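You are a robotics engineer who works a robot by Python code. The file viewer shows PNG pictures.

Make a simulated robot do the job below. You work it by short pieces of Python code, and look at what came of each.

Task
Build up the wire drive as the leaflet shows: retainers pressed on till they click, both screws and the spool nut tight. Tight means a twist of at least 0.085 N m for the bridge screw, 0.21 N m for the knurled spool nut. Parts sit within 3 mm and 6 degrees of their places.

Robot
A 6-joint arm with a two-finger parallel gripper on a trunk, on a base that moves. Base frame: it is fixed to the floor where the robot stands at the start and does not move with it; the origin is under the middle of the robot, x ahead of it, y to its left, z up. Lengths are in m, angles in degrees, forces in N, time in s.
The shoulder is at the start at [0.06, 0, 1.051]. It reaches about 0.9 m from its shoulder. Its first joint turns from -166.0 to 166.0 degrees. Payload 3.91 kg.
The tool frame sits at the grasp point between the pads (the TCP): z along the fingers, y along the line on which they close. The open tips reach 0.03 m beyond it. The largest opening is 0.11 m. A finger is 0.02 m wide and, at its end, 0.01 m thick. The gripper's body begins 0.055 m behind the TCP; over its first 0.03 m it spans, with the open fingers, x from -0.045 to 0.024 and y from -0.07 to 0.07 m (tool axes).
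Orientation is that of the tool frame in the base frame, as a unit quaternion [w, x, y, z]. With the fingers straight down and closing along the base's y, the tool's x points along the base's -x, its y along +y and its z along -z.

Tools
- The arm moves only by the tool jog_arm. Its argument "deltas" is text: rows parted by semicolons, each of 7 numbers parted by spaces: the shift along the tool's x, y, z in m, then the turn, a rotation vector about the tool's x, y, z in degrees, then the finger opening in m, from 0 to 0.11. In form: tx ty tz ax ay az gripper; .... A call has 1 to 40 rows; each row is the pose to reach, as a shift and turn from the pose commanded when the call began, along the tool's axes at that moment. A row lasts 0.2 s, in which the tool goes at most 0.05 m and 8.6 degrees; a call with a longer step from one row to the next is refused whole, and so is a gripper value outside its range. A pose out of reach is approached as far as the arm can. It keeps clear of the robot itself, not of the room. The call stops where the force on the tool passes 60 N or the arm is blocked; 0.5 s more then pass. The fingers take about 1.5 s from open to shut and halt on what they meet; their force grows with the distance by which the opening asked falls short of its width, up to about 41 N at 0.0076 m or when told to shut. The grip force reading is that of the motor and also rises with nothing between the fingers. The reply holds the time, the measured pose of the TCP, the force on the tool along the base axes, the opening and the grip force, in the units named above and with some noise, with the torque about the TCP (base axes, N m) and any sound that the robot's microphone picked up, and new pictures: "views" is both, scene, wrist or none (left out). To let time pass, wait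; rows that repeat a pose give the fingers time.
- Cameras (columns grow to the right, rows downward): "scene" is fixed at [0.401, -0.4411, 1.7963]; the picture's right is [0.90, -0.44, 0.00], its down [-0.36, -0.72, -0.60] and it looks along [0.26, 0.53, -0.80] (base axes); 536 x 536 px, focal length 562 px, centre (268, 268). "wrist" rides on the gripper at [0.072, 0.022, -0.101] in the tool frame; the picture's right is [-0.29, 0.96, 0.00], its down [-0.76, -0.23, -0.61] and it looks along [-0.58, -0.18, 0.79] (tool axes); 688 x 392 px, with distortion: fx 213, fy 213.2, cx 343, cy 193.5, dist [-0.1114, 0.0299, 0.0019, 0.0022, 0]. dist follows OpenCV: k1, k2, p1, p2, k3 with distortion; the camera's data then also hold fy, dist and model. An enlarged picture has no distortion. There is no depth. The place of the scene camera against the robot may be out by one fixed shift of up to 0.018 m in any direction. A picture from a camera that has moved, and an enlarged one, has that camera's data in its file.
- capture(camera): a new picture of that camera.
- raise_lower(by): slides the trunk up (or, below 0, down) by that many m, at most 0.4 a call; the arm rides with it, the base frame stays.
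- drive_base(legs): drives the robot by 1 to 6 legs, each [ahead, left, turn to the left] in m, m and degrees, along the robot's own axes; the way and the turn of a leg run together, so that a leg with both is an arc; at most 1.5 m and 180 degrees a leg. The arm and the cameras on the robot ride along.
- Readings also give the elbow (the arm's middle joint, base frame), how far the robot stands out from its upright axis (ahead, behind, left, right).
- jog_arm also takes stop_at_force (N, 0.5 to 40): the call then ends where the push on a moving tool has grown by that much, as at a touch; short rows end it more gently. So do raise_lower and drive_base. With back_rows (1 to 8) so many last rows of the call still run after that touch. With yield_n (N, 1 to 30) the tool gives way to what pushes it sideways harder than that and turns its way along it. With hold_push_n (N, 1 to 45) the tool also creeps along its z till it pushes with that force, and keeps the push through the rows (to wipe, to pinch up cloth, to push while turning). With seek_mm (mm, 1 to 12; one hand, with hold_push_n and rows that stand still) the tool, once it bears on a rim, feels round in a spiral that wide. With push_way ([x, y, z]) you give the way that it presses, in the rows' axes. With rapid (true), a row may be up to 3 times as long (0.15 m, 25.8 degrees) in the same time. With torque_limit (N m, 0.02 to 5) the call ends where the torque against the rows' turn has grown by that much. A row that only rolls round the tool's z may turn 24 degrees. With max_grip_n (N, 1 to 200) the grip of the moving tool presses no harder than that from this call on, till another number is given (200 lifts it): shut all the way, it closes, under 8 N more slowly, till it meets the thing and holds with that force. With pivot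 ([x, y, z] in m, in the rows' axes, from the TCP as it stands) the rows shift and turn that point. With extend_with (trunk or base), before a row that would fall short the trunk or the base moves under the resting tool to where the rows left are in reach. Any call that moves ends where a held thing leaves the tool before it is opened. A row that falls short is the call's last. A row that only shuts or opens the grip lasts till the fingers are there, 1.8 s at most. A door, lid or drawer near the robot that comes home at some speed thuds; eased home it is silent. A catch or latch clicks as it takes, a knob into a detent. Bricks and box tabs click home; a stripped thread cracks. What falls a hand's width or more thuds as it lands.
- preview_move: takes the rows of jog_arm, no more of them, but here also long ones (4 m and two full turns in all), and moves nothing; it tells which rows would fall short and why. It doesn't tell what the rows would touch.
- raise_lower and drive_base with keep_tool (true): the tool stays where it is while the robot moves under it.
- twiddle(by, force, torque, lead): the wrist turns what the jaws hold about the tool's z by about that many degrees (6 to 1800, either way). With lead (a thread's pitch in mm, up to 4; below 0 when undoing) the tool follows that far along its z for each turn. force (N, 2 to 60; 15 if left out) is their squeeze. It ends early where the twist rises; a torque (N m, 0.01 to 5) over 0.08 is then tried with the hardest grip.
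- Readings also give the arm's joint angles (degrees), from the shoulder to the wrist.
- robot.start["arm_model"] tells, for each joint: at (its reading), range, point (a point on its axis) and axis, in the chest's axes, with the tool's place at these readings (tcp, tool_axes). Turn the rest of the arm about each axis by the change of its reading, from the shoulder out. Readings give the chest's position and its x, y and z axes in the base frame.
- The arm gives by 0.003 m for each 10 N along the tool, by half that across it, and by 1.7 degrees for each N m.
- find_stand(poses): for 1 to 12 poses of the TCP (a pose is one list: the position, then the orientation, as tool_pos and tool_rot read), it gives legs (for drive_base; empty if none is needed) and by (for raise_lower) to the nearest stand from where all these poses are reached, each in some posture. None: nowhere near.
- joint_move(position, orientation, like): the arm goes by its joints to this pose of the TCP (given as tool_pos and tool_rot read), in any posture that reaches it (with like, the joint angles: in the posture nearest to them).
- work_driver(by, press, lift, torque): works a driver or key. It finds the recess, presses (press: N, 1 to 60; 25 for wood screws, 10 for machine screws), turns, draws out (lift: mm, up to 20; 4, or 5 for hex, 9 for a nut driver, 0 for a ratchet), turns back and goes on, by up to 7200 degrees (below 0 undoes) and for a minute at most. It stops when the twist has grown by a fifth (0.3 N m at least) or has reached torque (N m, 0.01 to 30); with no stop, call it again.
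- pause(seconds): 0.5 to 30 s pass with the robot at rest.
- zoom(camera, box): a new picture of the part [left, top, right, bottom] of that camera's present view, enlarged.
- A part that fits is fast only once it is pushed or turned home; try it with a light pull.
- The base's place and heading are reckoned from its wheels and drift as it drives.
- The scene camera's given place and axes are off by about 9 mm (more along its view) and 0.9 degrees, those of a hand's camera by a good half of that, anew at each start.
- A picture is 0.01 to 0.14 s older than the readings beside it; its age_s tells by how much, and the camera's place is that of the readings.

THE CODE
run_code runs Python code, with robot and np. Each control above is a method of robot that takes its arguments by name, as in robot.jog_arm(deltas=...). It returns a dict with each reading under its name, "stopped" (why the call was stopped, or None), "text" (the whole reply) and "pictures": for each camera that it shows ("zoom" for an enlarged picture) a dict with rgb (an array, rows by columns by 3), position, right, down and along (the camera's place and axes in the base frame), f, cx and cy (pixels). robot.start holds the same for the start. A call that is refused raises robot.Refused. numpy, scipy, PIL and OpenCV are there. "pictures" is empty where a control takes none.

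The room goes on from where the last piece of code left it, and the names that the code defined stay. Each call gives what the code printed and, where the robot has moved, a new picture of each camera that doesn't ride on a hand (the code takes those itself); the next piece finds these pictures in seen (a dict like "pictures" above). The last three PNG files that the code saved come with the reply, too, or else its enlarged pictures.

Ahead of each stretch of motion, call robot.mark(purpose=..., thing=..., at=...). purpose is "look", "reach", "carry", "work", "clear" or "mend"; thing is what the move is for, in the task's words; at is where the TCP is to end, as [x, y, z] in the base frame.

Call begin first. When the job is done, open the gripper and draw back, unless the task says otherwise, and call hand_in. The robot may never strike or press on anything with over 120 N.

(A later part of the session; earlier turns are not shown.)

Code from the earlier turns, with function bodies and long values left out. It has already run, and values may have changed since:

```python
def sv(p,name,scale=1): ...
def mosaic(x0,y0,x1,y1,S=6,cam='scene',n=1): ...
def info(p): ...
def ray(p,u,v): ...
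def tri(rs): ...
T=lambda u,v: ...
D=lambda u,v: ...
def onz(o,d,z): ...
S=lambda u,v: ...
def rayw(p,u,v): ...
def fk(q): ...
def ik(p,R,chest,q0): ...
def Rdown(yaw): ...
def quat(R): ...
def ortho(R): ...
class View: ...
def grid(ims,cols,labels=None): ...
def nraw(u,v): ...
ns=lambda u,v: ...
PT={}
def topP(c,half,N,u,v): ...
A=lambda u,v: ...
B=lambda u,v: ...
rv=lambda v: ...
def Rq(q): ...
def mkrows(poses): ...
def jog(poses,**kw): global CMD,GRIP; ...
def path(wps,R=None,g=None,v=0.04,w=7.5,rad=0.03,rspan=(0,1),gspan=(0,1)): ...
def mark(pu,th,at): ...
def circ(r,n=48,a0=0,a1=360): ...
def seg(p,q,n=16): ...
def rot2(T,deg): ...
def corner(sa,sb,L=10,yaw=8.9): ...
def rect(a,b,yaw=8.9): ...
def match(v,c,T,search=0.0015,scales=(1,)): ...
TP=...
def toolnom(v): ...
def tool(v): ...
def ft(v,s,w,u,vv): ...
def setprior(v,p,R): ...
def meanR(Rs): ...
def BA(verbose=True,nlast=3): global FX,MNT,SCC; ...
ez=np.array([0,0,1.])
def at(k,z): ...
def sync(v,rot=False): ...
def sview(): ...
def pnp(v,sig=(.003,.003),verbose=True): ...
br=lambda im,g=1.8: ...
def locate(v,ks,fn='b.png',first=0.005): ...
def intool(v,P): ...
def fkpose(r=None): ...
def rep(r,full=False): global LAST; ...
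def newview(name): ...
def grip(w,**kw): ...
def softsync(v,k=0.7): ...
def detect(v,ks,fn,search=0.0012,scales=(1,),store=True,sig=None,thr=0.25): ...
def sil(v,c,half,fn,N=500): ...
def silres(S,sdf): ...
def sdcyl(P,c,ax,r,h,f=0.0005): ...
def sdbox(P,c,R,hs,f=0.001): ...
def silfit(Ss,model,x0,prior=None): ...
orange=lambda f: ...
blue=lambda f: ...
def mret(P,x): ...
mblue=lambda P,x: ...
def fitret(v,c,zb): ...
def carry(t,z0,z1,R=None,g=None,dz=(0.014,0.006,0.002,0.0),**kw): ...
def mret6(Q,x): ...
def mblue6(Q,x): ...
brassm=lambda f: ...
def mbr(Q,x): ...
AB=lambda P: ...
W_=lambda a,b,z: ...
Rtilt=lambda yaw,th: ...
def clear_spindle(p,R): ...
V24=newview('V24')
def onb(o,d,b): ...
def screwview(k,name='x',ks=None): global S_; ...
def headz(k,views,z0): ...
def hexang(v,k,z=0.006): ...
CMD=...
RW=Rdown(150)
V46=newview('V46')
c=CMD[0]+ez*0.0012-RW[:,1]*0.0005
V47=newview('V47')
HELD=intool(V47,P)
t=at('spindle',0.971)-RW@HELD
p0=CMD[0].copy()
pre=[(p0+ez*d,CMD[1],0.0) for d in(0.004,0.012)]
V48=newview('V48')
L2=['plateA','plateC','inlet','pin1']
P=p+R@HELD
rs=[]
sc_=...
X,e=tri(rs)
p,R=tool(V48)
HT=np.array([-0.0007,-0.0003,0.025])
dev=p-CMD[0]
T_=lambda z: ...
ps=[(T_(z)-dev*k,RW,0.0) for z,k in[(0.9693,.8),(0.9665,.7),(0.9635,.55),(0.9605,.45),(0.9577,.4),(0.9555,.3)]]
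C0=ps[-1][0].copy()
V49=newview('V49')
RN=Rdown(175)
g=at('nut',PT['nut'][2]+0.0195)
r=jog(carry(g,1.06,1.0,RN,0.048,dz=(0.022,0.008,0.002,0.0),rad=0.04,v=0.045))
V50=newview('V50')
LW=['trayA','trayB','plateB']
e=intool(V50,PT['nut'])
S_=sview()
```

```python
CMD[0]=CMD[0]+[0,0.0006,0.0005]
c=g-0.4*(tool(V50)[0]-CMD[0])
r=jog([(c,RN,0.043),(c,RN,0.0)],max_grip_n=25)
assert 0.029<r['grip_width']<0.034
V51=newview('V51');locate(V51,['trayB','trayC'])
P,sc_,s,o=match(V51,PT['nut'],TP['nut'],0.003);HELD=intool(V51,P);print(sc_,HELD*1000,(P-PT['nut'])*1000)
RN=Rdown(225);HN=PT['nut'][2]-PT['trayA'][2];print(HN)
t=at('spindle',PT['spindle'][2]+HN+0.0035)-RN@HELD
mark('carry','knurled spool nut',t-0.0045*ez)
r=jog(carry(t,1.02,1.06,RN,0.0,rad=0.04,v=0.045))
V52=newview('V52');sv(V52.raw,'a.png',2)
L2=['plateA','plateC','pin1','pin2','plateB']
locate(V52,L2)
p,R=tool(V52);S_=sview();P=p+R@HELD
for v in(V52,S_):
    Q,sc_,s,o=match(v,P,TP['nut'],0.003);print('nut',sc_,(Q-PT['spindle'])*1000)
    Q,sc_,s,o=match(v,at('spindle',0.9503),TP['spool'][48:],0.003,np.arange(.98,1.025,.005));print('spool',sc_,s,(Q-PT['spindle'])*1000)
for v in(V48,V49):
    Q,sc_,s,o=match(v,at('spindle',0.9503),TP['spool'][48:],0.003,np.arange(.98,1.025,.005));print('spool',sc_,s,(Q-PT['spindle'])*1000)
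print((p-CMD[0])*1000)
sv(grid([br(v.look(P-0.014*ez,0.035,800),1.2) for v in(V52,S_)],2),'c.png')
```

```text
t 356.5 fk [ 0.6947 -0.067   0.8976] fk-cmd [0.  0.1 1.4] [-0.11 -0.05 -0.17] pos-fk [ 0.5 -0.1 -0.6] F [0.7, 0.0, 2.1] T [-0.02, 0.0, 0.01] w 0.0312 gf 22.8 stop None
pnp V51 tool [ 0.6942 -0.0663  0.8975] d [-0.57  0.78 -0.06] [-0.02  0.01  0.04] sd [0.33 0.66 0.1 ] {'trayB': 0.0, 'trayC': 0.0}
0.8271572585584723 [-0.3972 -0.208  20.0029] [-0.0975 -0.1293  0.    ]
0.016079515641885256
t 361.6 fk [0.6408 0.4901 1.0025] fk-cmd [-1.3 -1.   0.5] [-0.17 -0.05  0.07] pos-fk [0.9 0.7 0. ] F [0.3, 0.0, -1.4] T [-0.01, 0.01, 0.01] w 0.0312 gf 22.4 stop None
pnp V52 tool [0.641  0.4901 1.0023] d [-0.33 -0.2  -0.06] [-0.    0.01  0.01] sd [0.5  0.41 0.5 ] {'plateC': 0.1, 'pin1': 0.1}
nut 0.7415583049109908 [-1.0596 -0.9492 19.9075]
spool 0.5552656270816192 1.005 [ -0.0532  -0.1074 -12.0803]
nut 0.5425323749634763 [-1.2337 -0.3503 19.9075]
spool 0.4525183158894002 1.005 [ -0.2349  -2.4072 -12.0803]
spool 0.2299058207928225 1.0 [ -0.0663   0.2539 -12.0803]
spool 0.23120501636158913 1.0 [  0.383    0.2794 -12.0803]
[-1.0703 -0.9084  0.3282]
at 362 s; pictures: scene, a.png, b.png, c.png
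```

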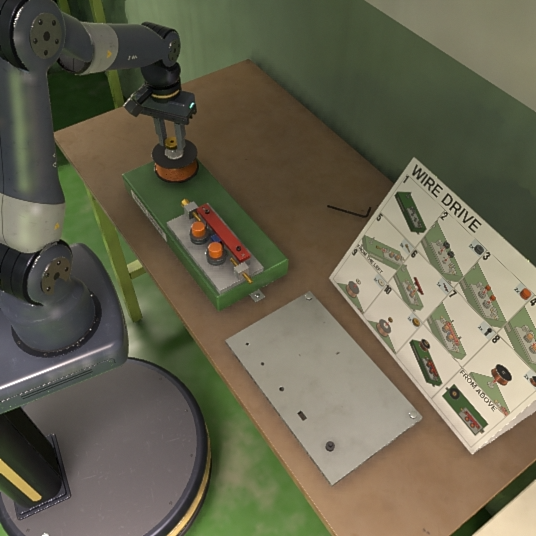

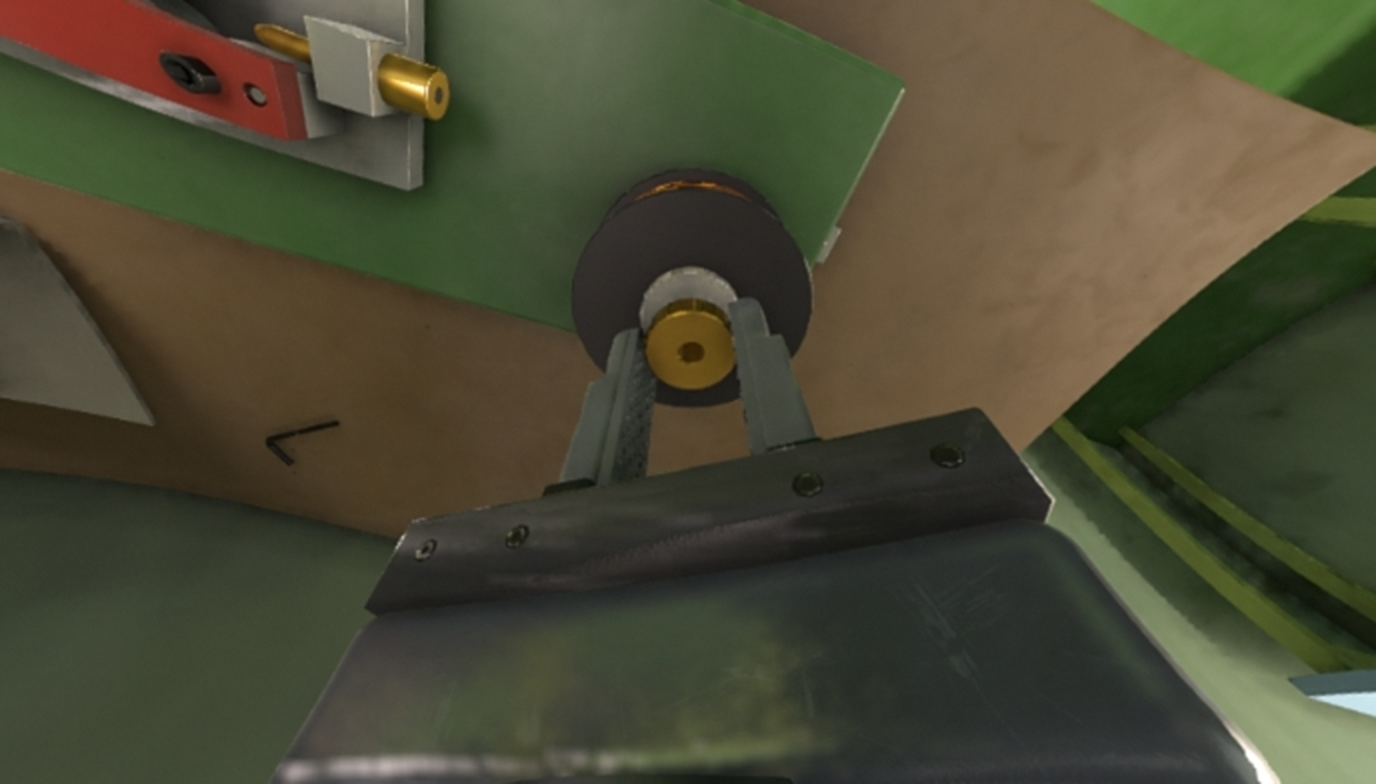

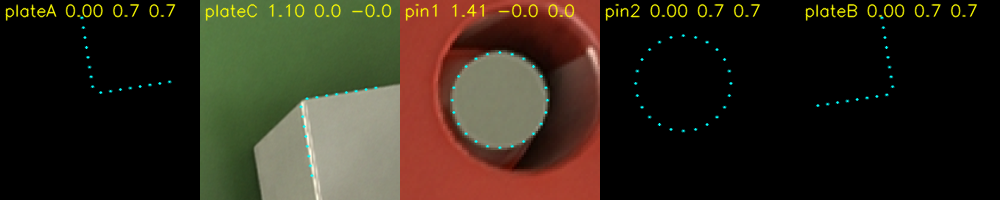

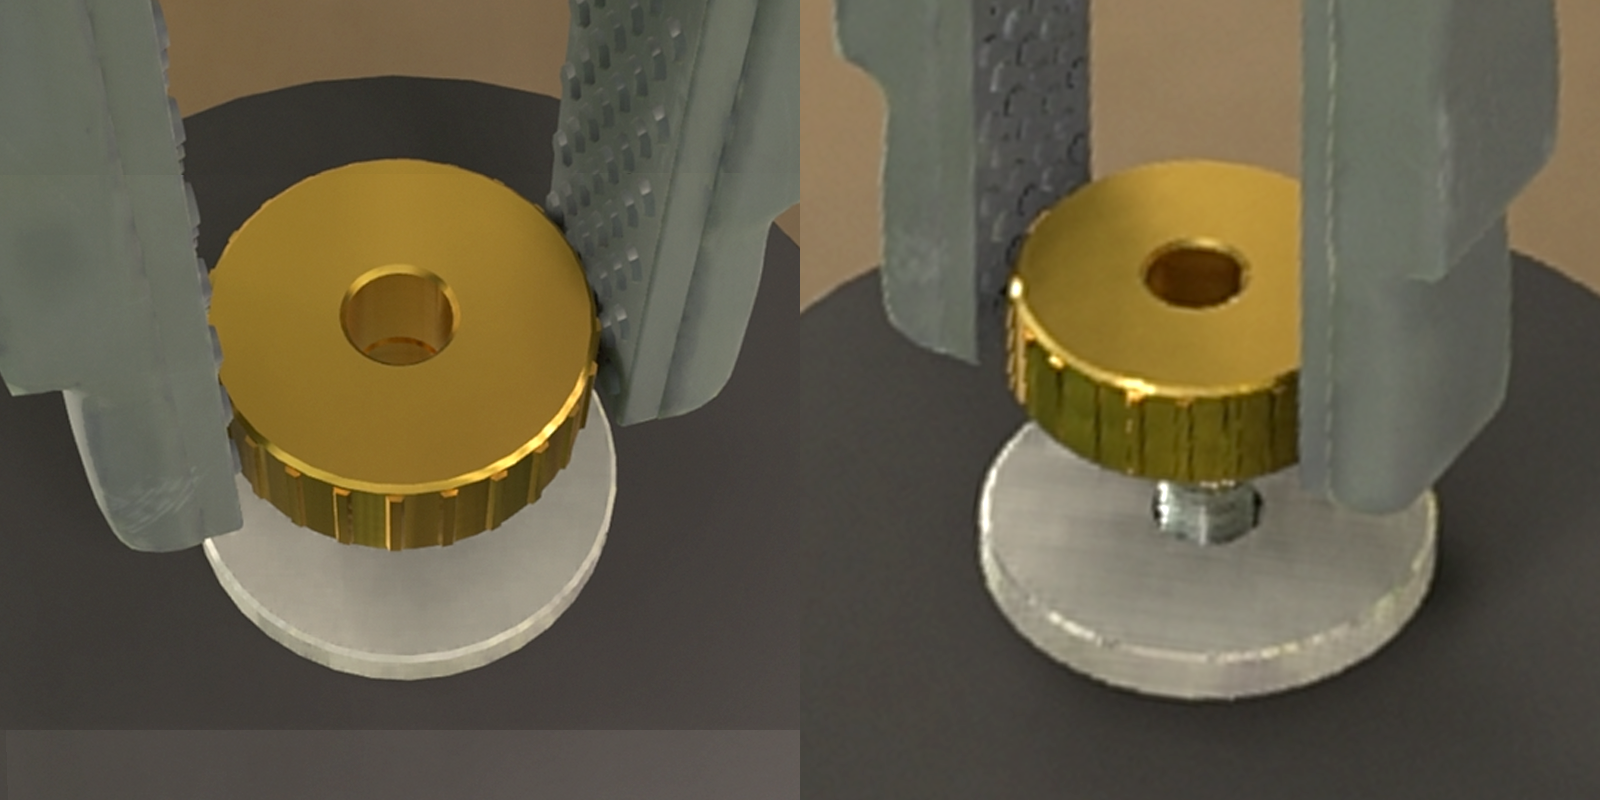

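```python
PT['spool2']=at('spindle',0.9503)+[0,0.0001,0];TP['spool2']=circ(49.7)
dev=p-CMD[0];dev[2]=0
T_=lambda h:at('spindle',PT['spindle'][2]+HN+h)-RN@HELD
ps=[(T_(h)-dev*k,RN,0.0) for h,k in[(0.002,.8),(0.0002,.7),(-0.0012,.6),(-0.0024,.55),(-0.0036,.5)]]
C0=ps[-1][0].copy()
r=jog(ps,stop_at_force=6)
if r['stopped']: CMD[0]=at(C0,fkpose()[0][2])
def nutview():
    global S_
    V=newview('n');sv(V.raw,'a.png',2);locate(V,['plateA','plateC','pin1','spool2'],first=0.003)
    p,R=tool(V);S_=sview();P=p+R@HELD;print('tips',(p+R@[0,0,.03]-PT['spindle'])*1000,'yaw',np.degrees(np.arctan2(R[1,0],R[0,0])),'tilt',np.degrees(R[:2,2]),LAST['joint angles'])
    for v in(V,S_):
        Q,sc_,s,o=match(v,P,TP['nut'],0.004);X,e=tri([v.ray(v.n(Q)),(PT['spindle'],ez)]);print('nut',v.cam,round(sc_,2),(Q-PT['spindle'])*1000,'top on axis',round(X[2],5),e[0])
    sv(grid([br(v.look(at('spindle',0.965),0.035,800),1.2) for v in(V,S_)],2),'c.png');return V
V=nutview()
```

```text
t 363.1 fk [0.6422 0.491  0.9975] fk-cmd [-0.5 -0.5  2.6] [ 0.03 -0.02  0.07] pos-fk [ 1.5  0.9 -0.6] F [-2.3, 1.6, -1.0] T [0.06, 0.0, -0.01] w 0.0312 gf 21.8 stop stopped in row 5: the force on the tool changed by as much as was asked; the commanded pose now lies on the row's line, as far along as the tool got
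    stopped in row 5: the force on the tool changed by as much as was asked; the commanded pose now lies on the row's line, as far along as the tool got
pnp n tool [0.6416 0.4909 0.9971] d [-0.9  -0.41 -0.32] [-0.06  0.01  0.06] sd [0.24 0.24 0.39] {'plateC': 0.6, 'pin1': 0.3, 'spool2': 0.3}
tips [-0.9284 -0.3136  4.7129] yaw -134.89988165242758 tilt [-0.02   -0.0569] [-38.0, 28.2, 0.0, 89.6, 0.0, 62.2, -7.0]
nut wrist 0.79 [-0.5311 -0.0993 14.7097] top on axis 0.97628 0.1
nut scene 0.6 [-0.2478 -0.8152 14.7097] top on axis 0.97638 0.0
at 363 s; pictures: scene, a.png, b.png, c.png
```

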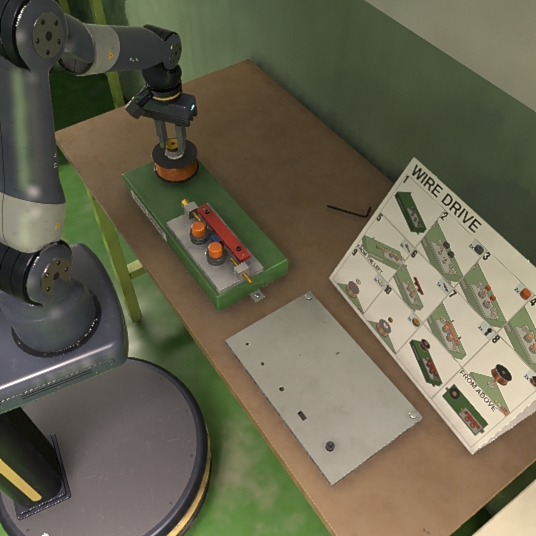

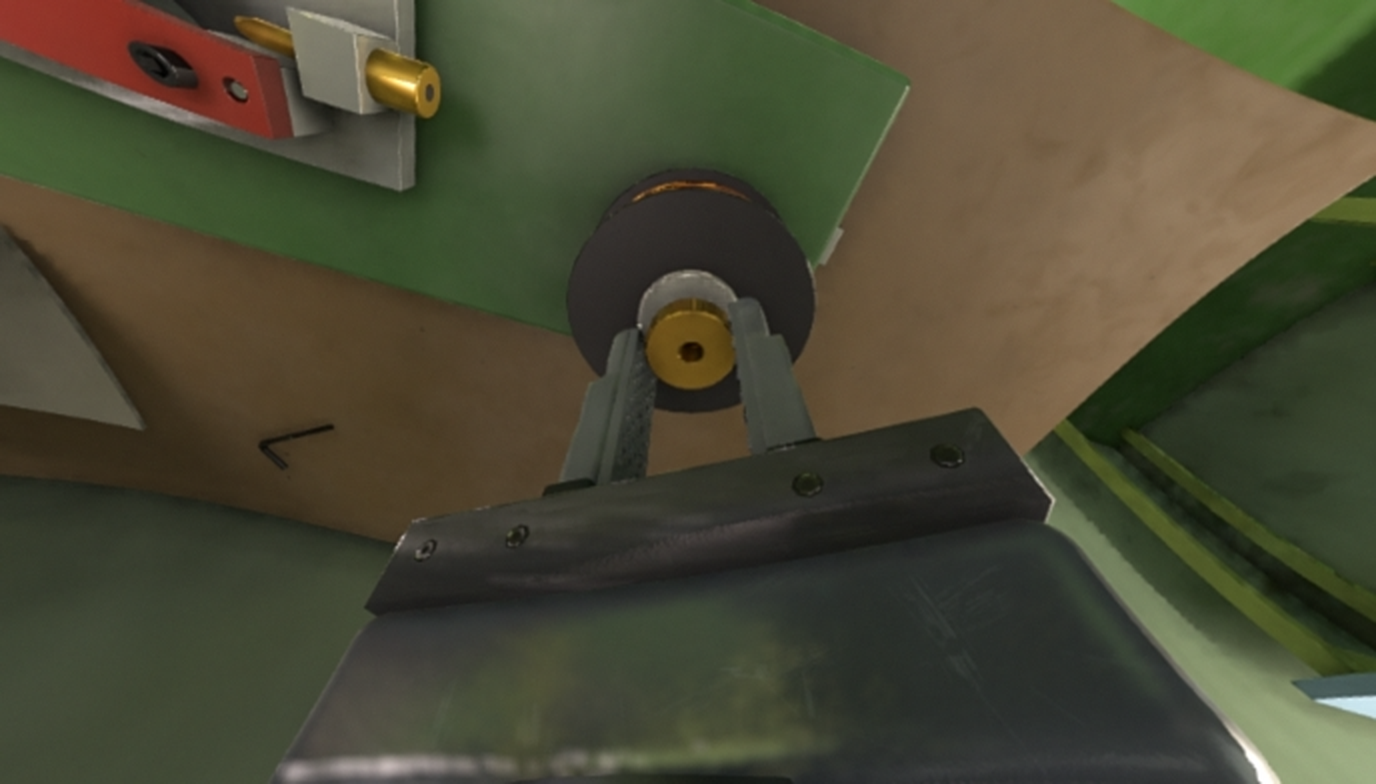

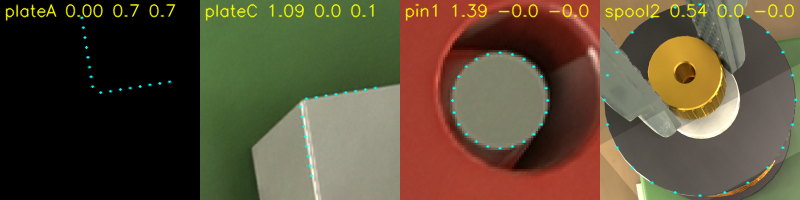

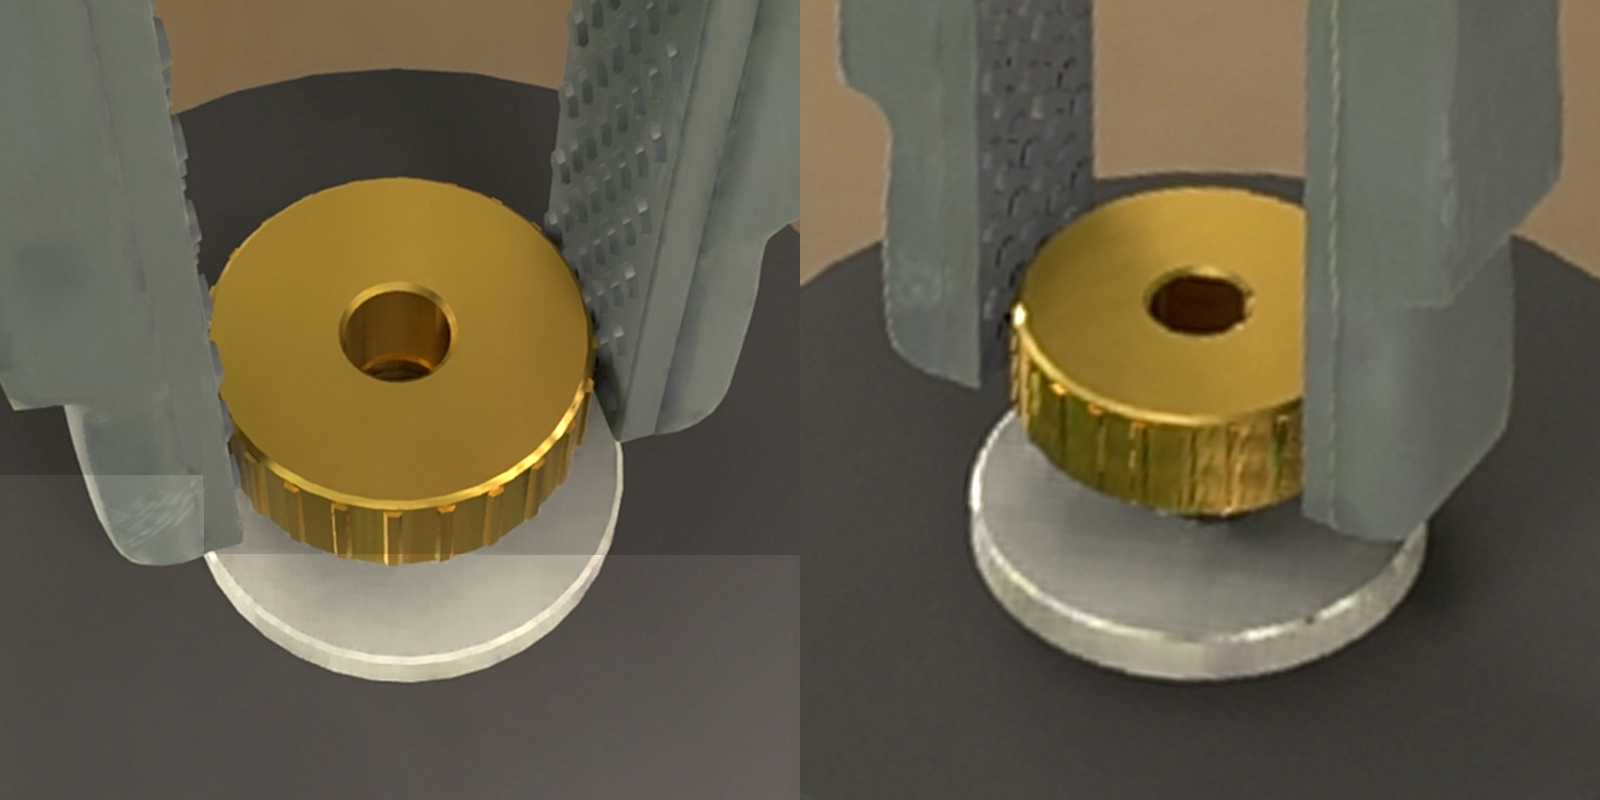

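```python
mark('work','knurled spool nut',at('spindle',0.9915))
c=CMD[0].copy()
r=jog([(c,Rdown(y),0.0) for y in np.r_[224,220,np.linspace(208,62,9)]],hold_push_n=4)
CMD[0]=at(c,CMD[0][2])
V=nutview()
```

```text
t 365.8 fk [0.6421 0.4911 0.9963] fk-cmd [-0.6 -0.4 -1.2] [ 0.03 -0.02  0.17] pos-fk [ 1.   1.  -1.1] F [-1.8, 2.1, 1.6] T [0.19, 0.18, 0.03] w 0.0312 gf 22.4 stop None
pnp n tool [0.6428 0.4917 0.9971] d [0.49 0.33 0.82] [ 0.07 -0.04  0.16] sd [0.35 0.26 0.77] {'plateC': 0.4, 'spool2': 0.3}
tips [0.2688 0.5259 4.7513] yaw 62.29576562345023 tilt [0.0052 0.0492] [-38.0, 28.3, 0.0, 89.7, 0.0, 62.0, 155.9]
nut wrist 1.27 [-0.0305  0.2672 14.7482] top on axis 0.97686 0.1
nut scene 0.7 [-0.4744 -1.5029 14.7482] top on axis 0.97581 0.0
at 366 s; pictures: scene, a.png, b.png, c.png
```

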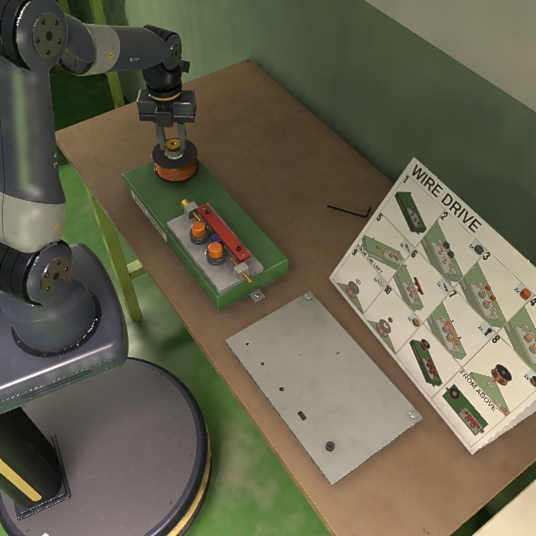

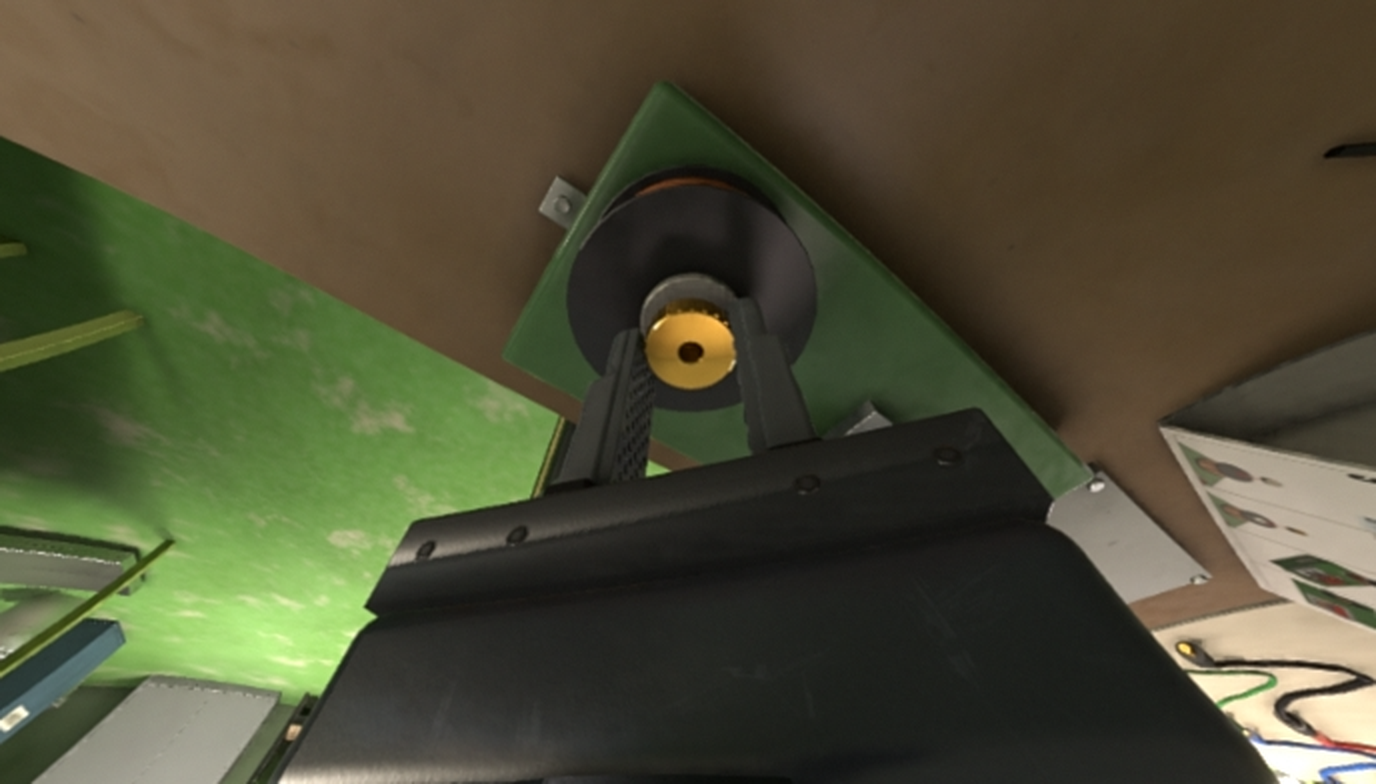

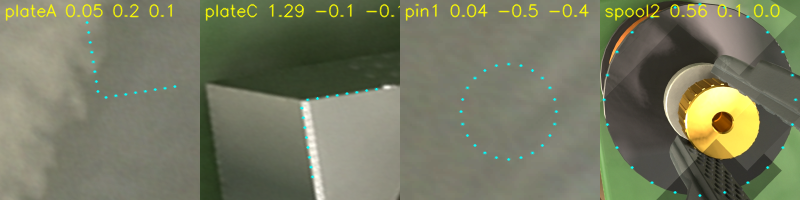

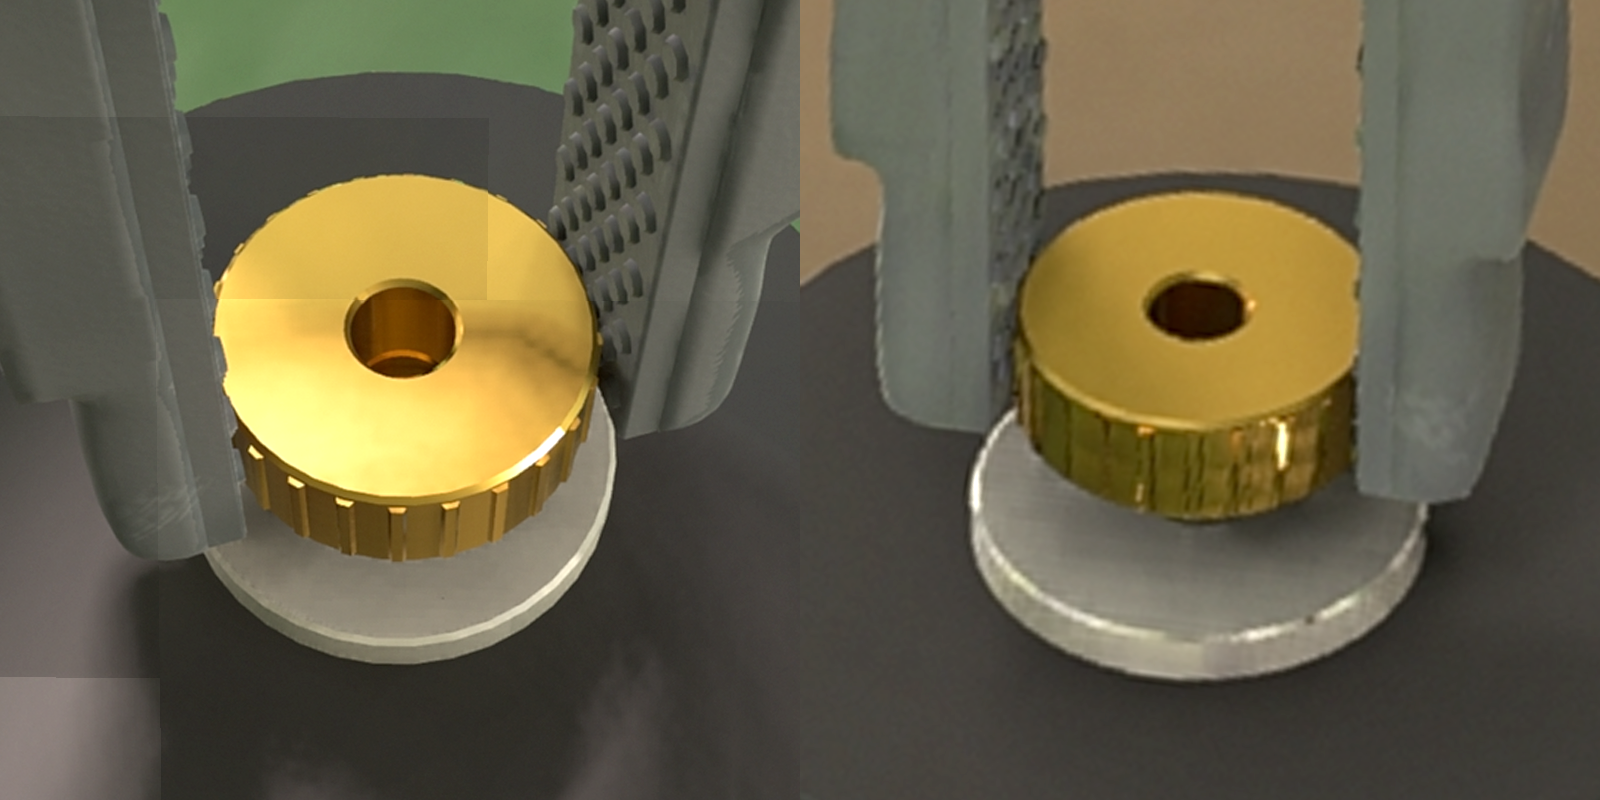

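```python
CMD[0]=at(c,0.9957);CMD[1]=Rdown(62)
ax=at('spindle',0)+[0.0001,0.0003,0];zc=0.9962;yaw=62.
def curyaw(near):
    y=np.degrees(np.arctan2(*fkpose()[1][1::-1,0]));j=LAST['joint angles'][6];ref=62+155.9-j
    return y+360*round((ref-y)/360)
def stroke(y1=62,lim=0.15,gn=22):
    global zc,yaw,CMD
    p=at(ax,zc);n=int(np.ceil((380-yaw-14)/23.5))
    ps=[(CMD[0],CMD[1],0.041),(p,Rdown(yaw+7),0.041)]+[(p,Rdown(y),0.041) for y in np.linspace(yaw+7,373,n+1)[1:]]+[(p,Rdown(380),0.041),(p,Rdown(380),0.0)]
    r=jog(ps,max_grip_n=gn)
    assert not r['stopped'] and 0.029<r['grip_width']<0.034
    dz=(380-y1)/360*0.00125;n=int(np.ceil((380-y1-14)/22));pm=at(ax,zc-dz/2)
    ps=[(pm,Rdown(y),0.0) for y in np.linspace(373,y1+7,n+1)]+[(at(ax,zc-dz),Rdown(y1),0.0)]
    r=jog(ps,torque_limit=lim)
    if r['stopped']:
        yaw=curyaw(0);CMD=[pm,Rdown(yaw)];zc-=(380-yaw)/360*0.00125
    else: yaw=y1;zc-=dz
    S=sview();Q,sc_,s,o=match(S,at('spindle',zc-0.0203),TP['nut'],0.002);print('yaw',yaw,'nut top',round(sc_,2),tri([S.ray(S.n(Q)),(PT['spindle'],ez)])[0][2])
    return r
for i in range(4):
    r=stroke()
    if r['stopped'] or r['wrist_torque'][2]>0.12: break
V=nutview()
```

```text
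t 370.6 fk [0.6425 0.4914 0.997 ] fk-cmd [-0.2 -0.1  0.8] [ 0.15 -0.18 -0.03] pos-fk [ 2.   0.6 -0.6] F [-1.4, 4.3, 0.1] T [-0.01, -0.01, 0.0] w 0.0308 gf 19.9 stop None
t 374.2 fk [0.6426 0.4918 0.996 ] fk-cmd [-0.   0.3  0.9] [ 0.54 -0.25  0.43] pos-fk [ 1.5  0.8 -1.5] F [-0.4, 9.1, 0.6] T [0.32, 0.09, 0.03] w 0.0307 gf 19.6 stop None
yaw 62 nut top 0.69 0.9747169316815664
t 379.8 fk [0.6415 0.4908 0.9953] fk-cmd [-1.1 -0.7  0.2] [-0.11 -0.13 -0.03] pos-fk [ 1.3  0.2 -1.2] F [-1.8, 4.1, 1.3] T [-0.01, -0.02, 0.04] w 0.0315 gf 19.6 stop None
t 383.3 fk [0.6417 0.4908 0.9933] fk-cmd [-0.9 -0.7 -0.7] [ 0.03 -0.02 -0.03] pos-fk [1.8 0.7 0.1] F [-2.7, 1.4, 1.7] T [-0.01, 0.02, 0.04] w 0.0313 gf 20.5 stop None
yaw 62 nut top 0.67 0.9736490701577925
t 388.0 fk [0.6429 0.4913 0.9945] fk-cmd [ 0.2 -0.2  0.5] [-0.1   0.01  0.02] pos-fk [ 1.1  0.7 -0.6] F [0.5, 2.2, 0.2] T [0.06, -0.02, -0.03] w 0.0313 gf 19.5 stop None
t 391.6 fk [0.6423 0.4907 0.9933] fk-cmd [-0.4 -0.8  0.4] [ 0.16 -0.04 -0.07] pos-fk [2.1 1.3 0.2] F [-1.3, 4.2, 1.9] T [0.03, -0.03, 0.02] w 0.0306 gf 20.1 stop None
yaw 62 nut top 0.68 0.9725509314889305
t 397.0 fk [0.6418 0.4904 0.993 ] fk-cmd [-0.9 -1.   0.2] [ 0.08 -0.23  0.22] pos-fk [2.5 1.7 0.2] F [-1.4, 4.3, 0.8] T [0.02, -0.05, -0.02] w 0.0313 gf 19.9 stop None
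t 400.6 fk [0.6417 0.4912 0.9913] fk-cmd [-1.  -0.3 -0.5] [ 0.1   0.03 -0.17] pos-fk [ 2.  -0.2  0.1] F [-1.4, 3.6, 1.0] T [0.04, 0.0, 0.04] w 0.0313 gf 19.2 stop None
yaw 62 nut top 0.68 0.9714360147698242
pnp n tool [0.6428 0.4914 0.9925] d [0.73 0.35 0.97] [ 0.07 -0.04  0.16] sd [0.35 0.27 0.76] {'plateC': 0.4, 'spool2': 0.3}
tips [0.2263 0.3316 0.089 ] yaw 61.94356718489942 tilt [0.0309 0.1292] [-38.0, 28.7, 0.0, 90.1, 0.1, 61.2, 156.2]
nut wrist 1.14 [-0.1339  0.1204 10.0854] top on axis 0.97248 0.1
nut scene 0.72 [-0.3421 -1.1834 10.0854] top on axis 0.97143 0.0
at 401 s; pictures: scene, a.png, b.png, c.png
```

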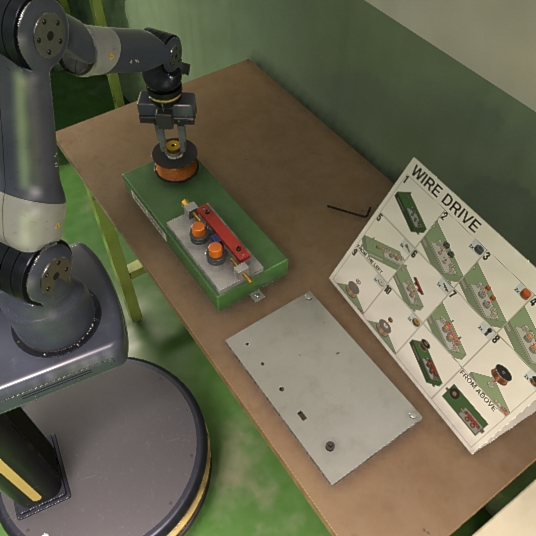

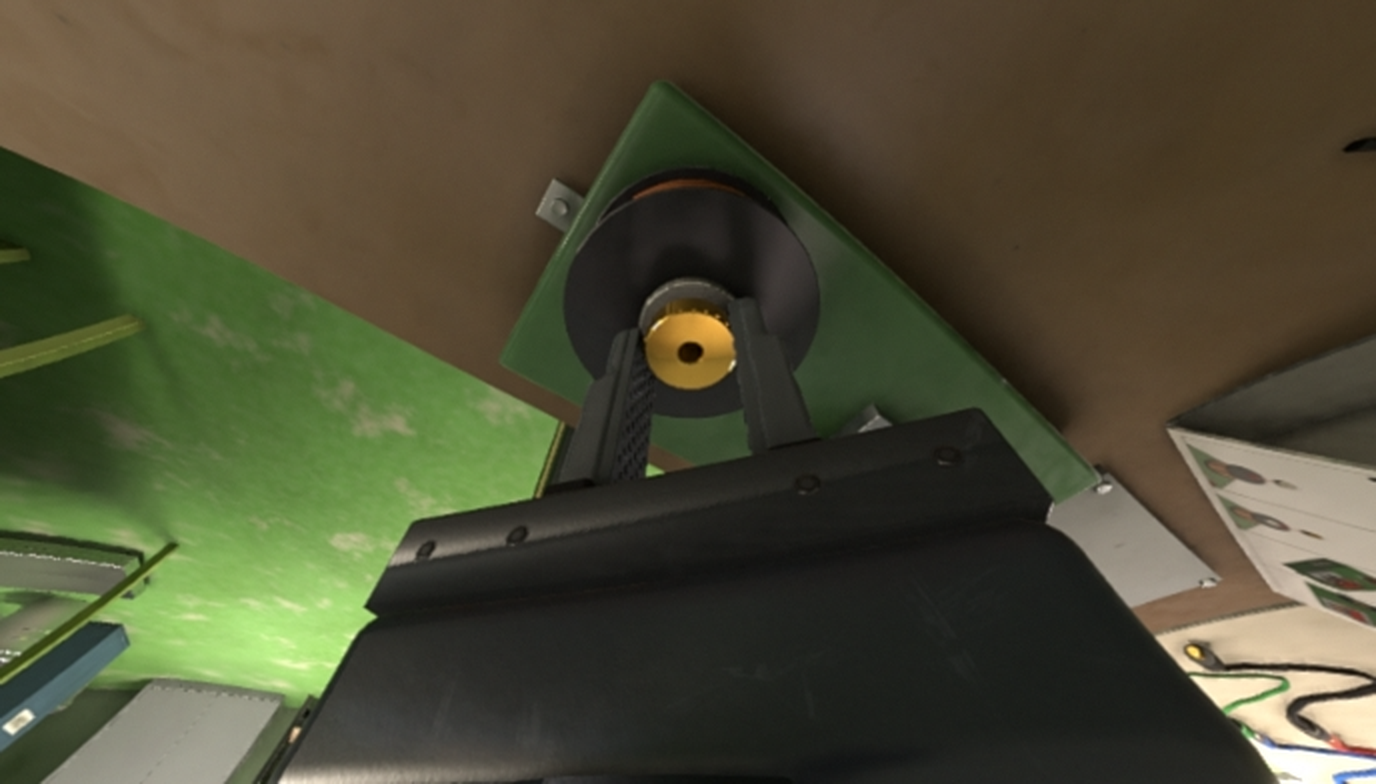

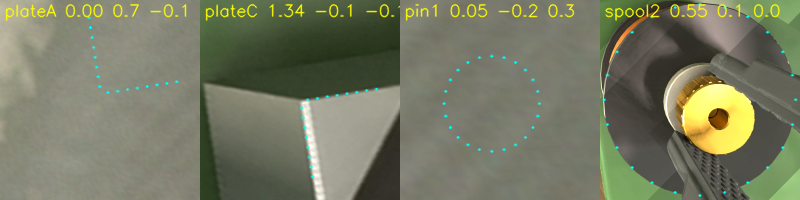

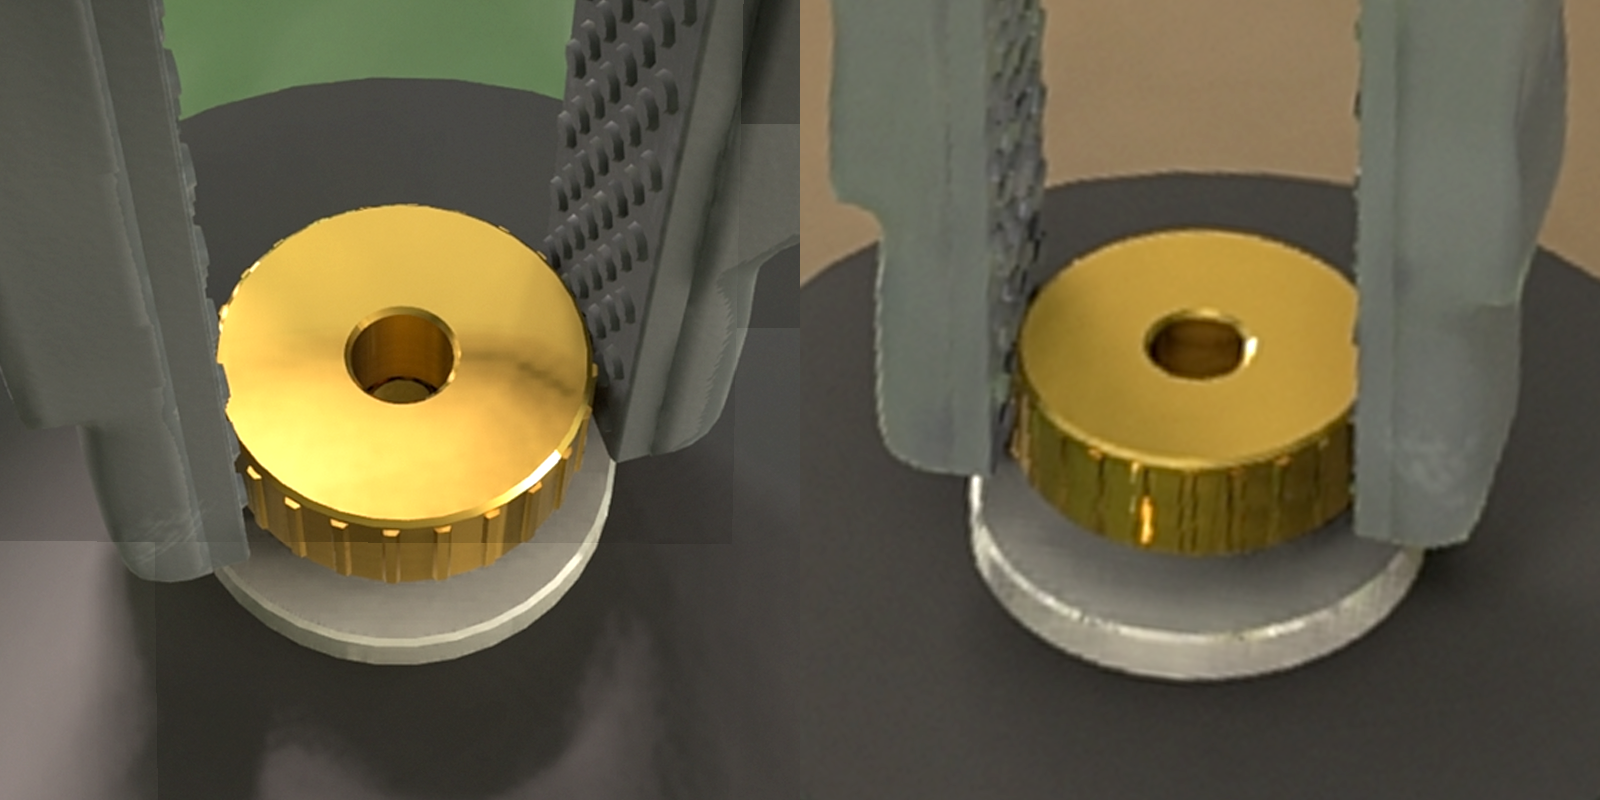

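```python
ax=ax+[-0.0002,0.0006,0]
p=at(ax,zc-0.0002);n=13
ps=[(CMD[0],CMD[1],0.041),(p,Rdown(yaw+7),0.041)]+[(p,Rdown(y),0.041) for y in np.linspace(yaw+7,373,n+1)[1:]]+[(p,Rdown(380),0.041),(p,Rdown(380),0.0)]
r=jog(ps,max_grip_n=41)
assert not r['stopped'] and 0.029<r['grip_width']<0.034
r=jog([(p,Rdown(380-6*i),0.0) for i in range(1,41)],torque_limit=0.28)
yaw=curyaw(0) if r['stopped'] else 140;CMD=[p,Rdown(yaw)];print(yaw)
V=nutview()
```

```text
t 405.3 fk [0.6428 0.4916 0.9913] fk-cmd [ 0.3 -0.4 -0.3] [-0.03  0.06 -0.03] pos-fk [ 1.1  0.2 -0.2] F [-0.9, 2.1, 0.2] T [0.01, -0.05, -0.02] w 0.0308 gf 40.9 stop None
t 407.5 fk [0.6426 0.4912 0.9913] fk-cmd [ 0.1 -0.8 -0.3] [   0.19    0.36 -150.62] pos-fk [ 1.9  1.1 -1.2] F [0.3, 0.8, -0.3] T [0.21, -0.02, -0.22] w 0.0301 gf 41.4 stop stopped in row 6: the torque grew by the amount asked; the commanded pose is now the measured one
    stopped in row 6: the torque grew by the amount asked; the commanded pose is now the measured one
349.37782688516234
pnp n tool [0.6431 0.4905 0.9911] d [ 0.15 -1.   -0.18] [ 0.05  0.01 -0.02] sd [0.2  0.2  0.31] {'plateA': 0.7, 'plateC': 1.0, 'pin1': 0.4, 'spool2': 0.7}
tips [ 0.5409 -0.5454 -1.2896] yaw -10.641259615362339 tilt [0.0113 0.2882] [-37.9, 28.7, 0.0, 90.1, 0.2, 61.0, -131.5]
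nut wrist 0.64 [-0.848   0.0029  8.7087] top on axis 0.97226 0.2
nut scene 0.22 [-0.9471  0.0974  8.7087] top on axis 0.97097 0.5
at 407 s; pictures: scene, a.png, b.png, c.png
```

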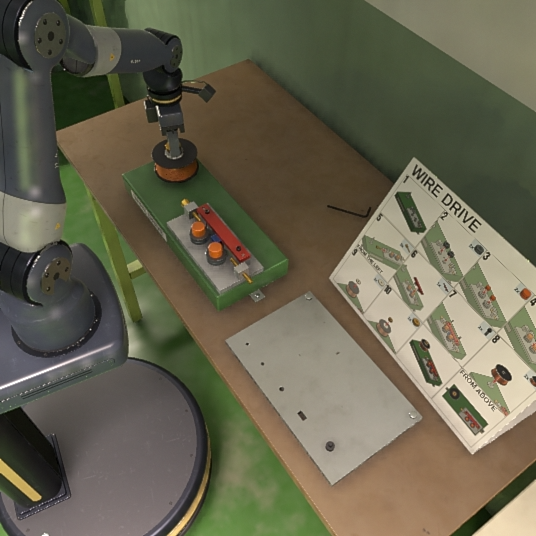

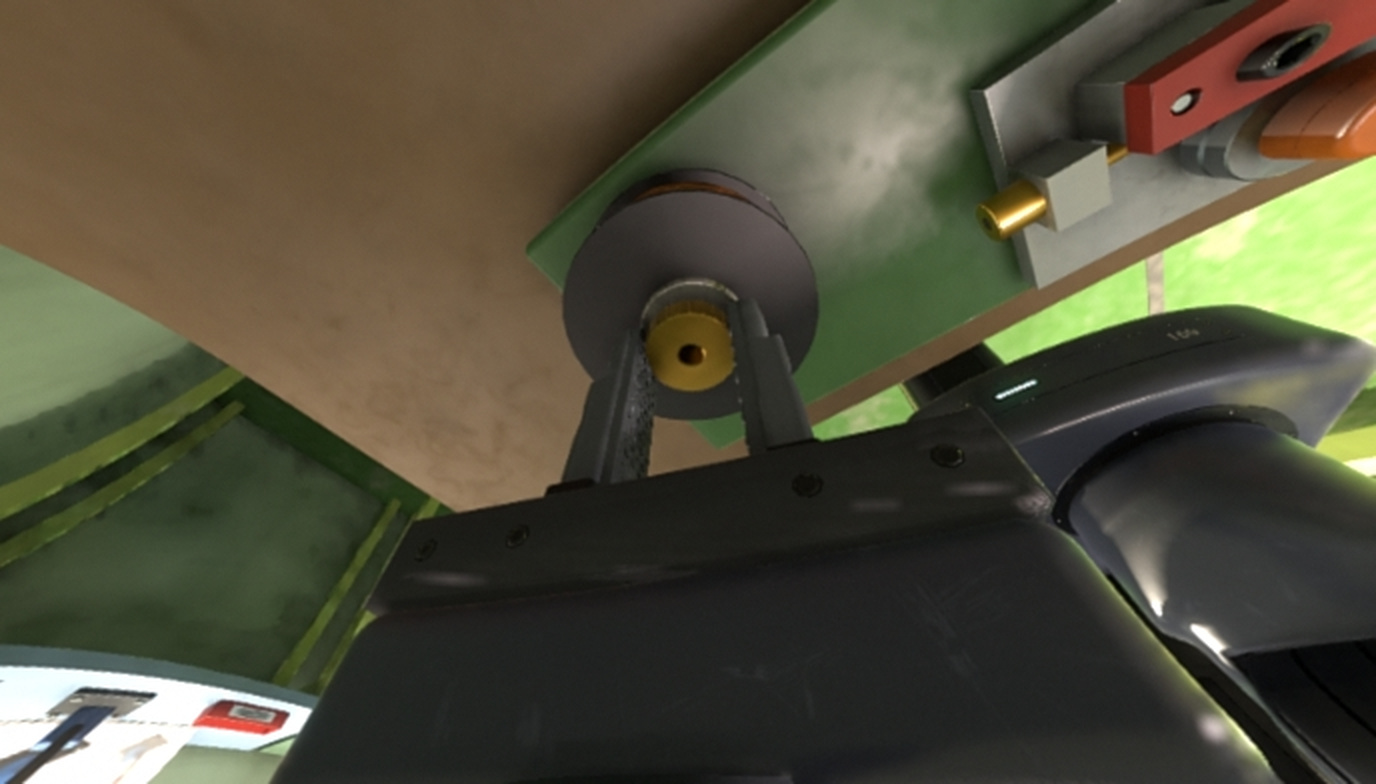

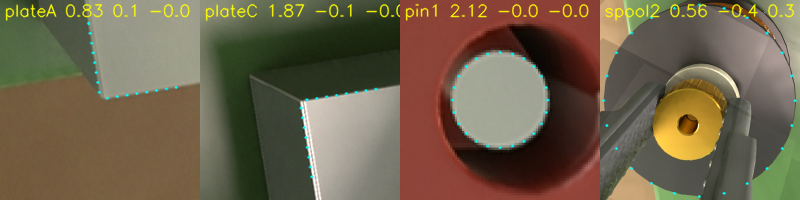

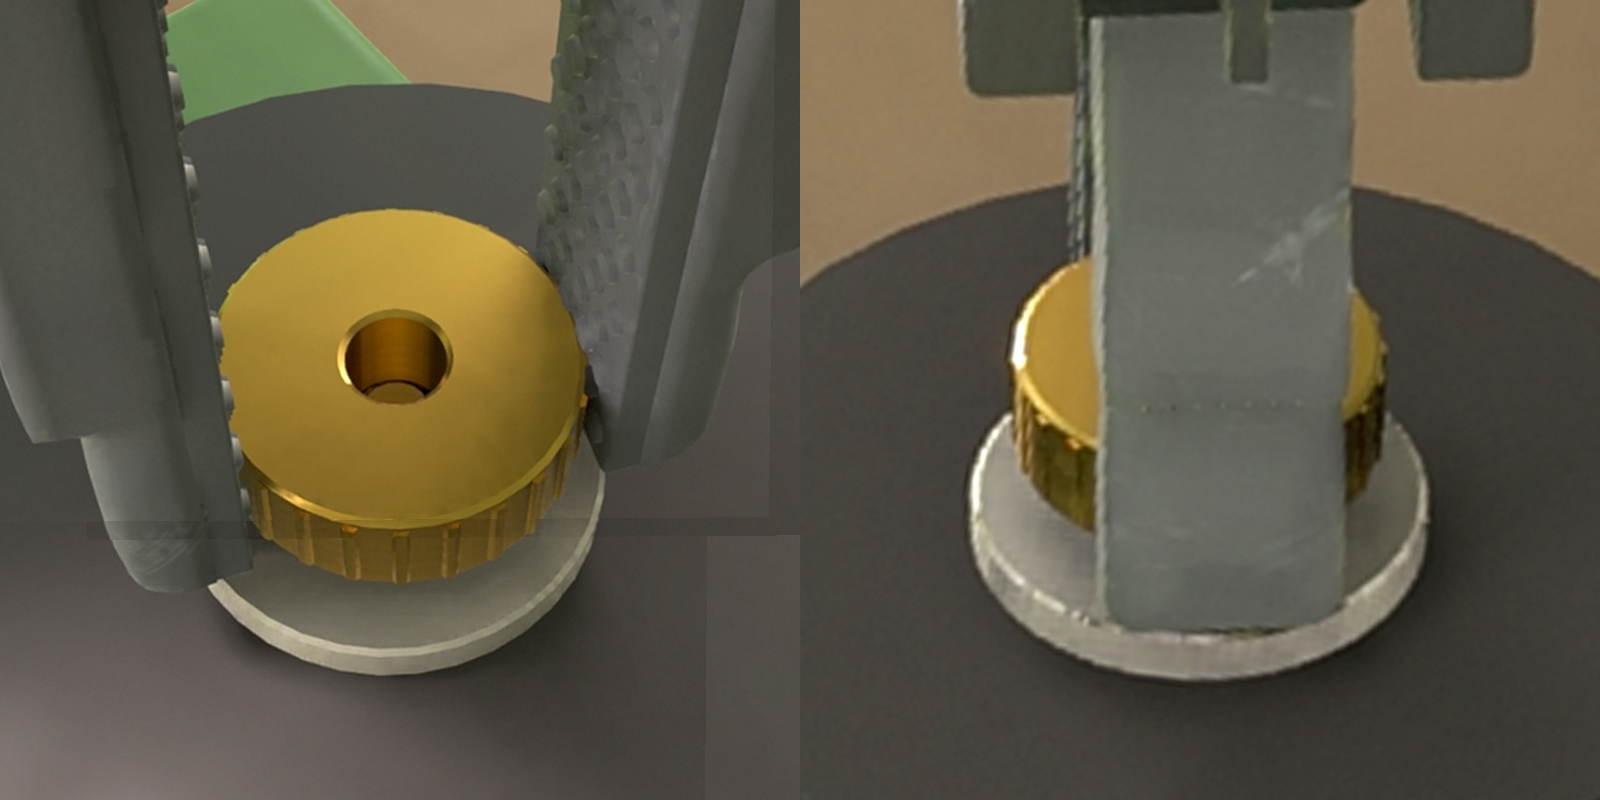

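```python
CMD=[fkpose()[0],fkpose()[1]]
def twist(d,n=2):
    return jog([(CMD[0],CMD[1]@rv([0,0,np.radians(d*(i+1)/n)]),0.0) for i in range(n)])
for d in(2.5,2,2,2,2,2):
    r=twist(d)
    if r['wrist_torque'][2]>=0.31 or r['stopped']: break
```

```text
t 408.2 fk [0.6427 0.4914 0.991 ] fk-cmd [ 0.2  0.1 -0.3] [-0.06  0.07  1.2 ] pos-fk [ 1.9  0.9 -0.9] F [0.9, -1.0, 1.4] T [0.0, -0.02, 0.31] w 0.0301 gf 41.3 stop None
at 408 s; pictures: scene
```

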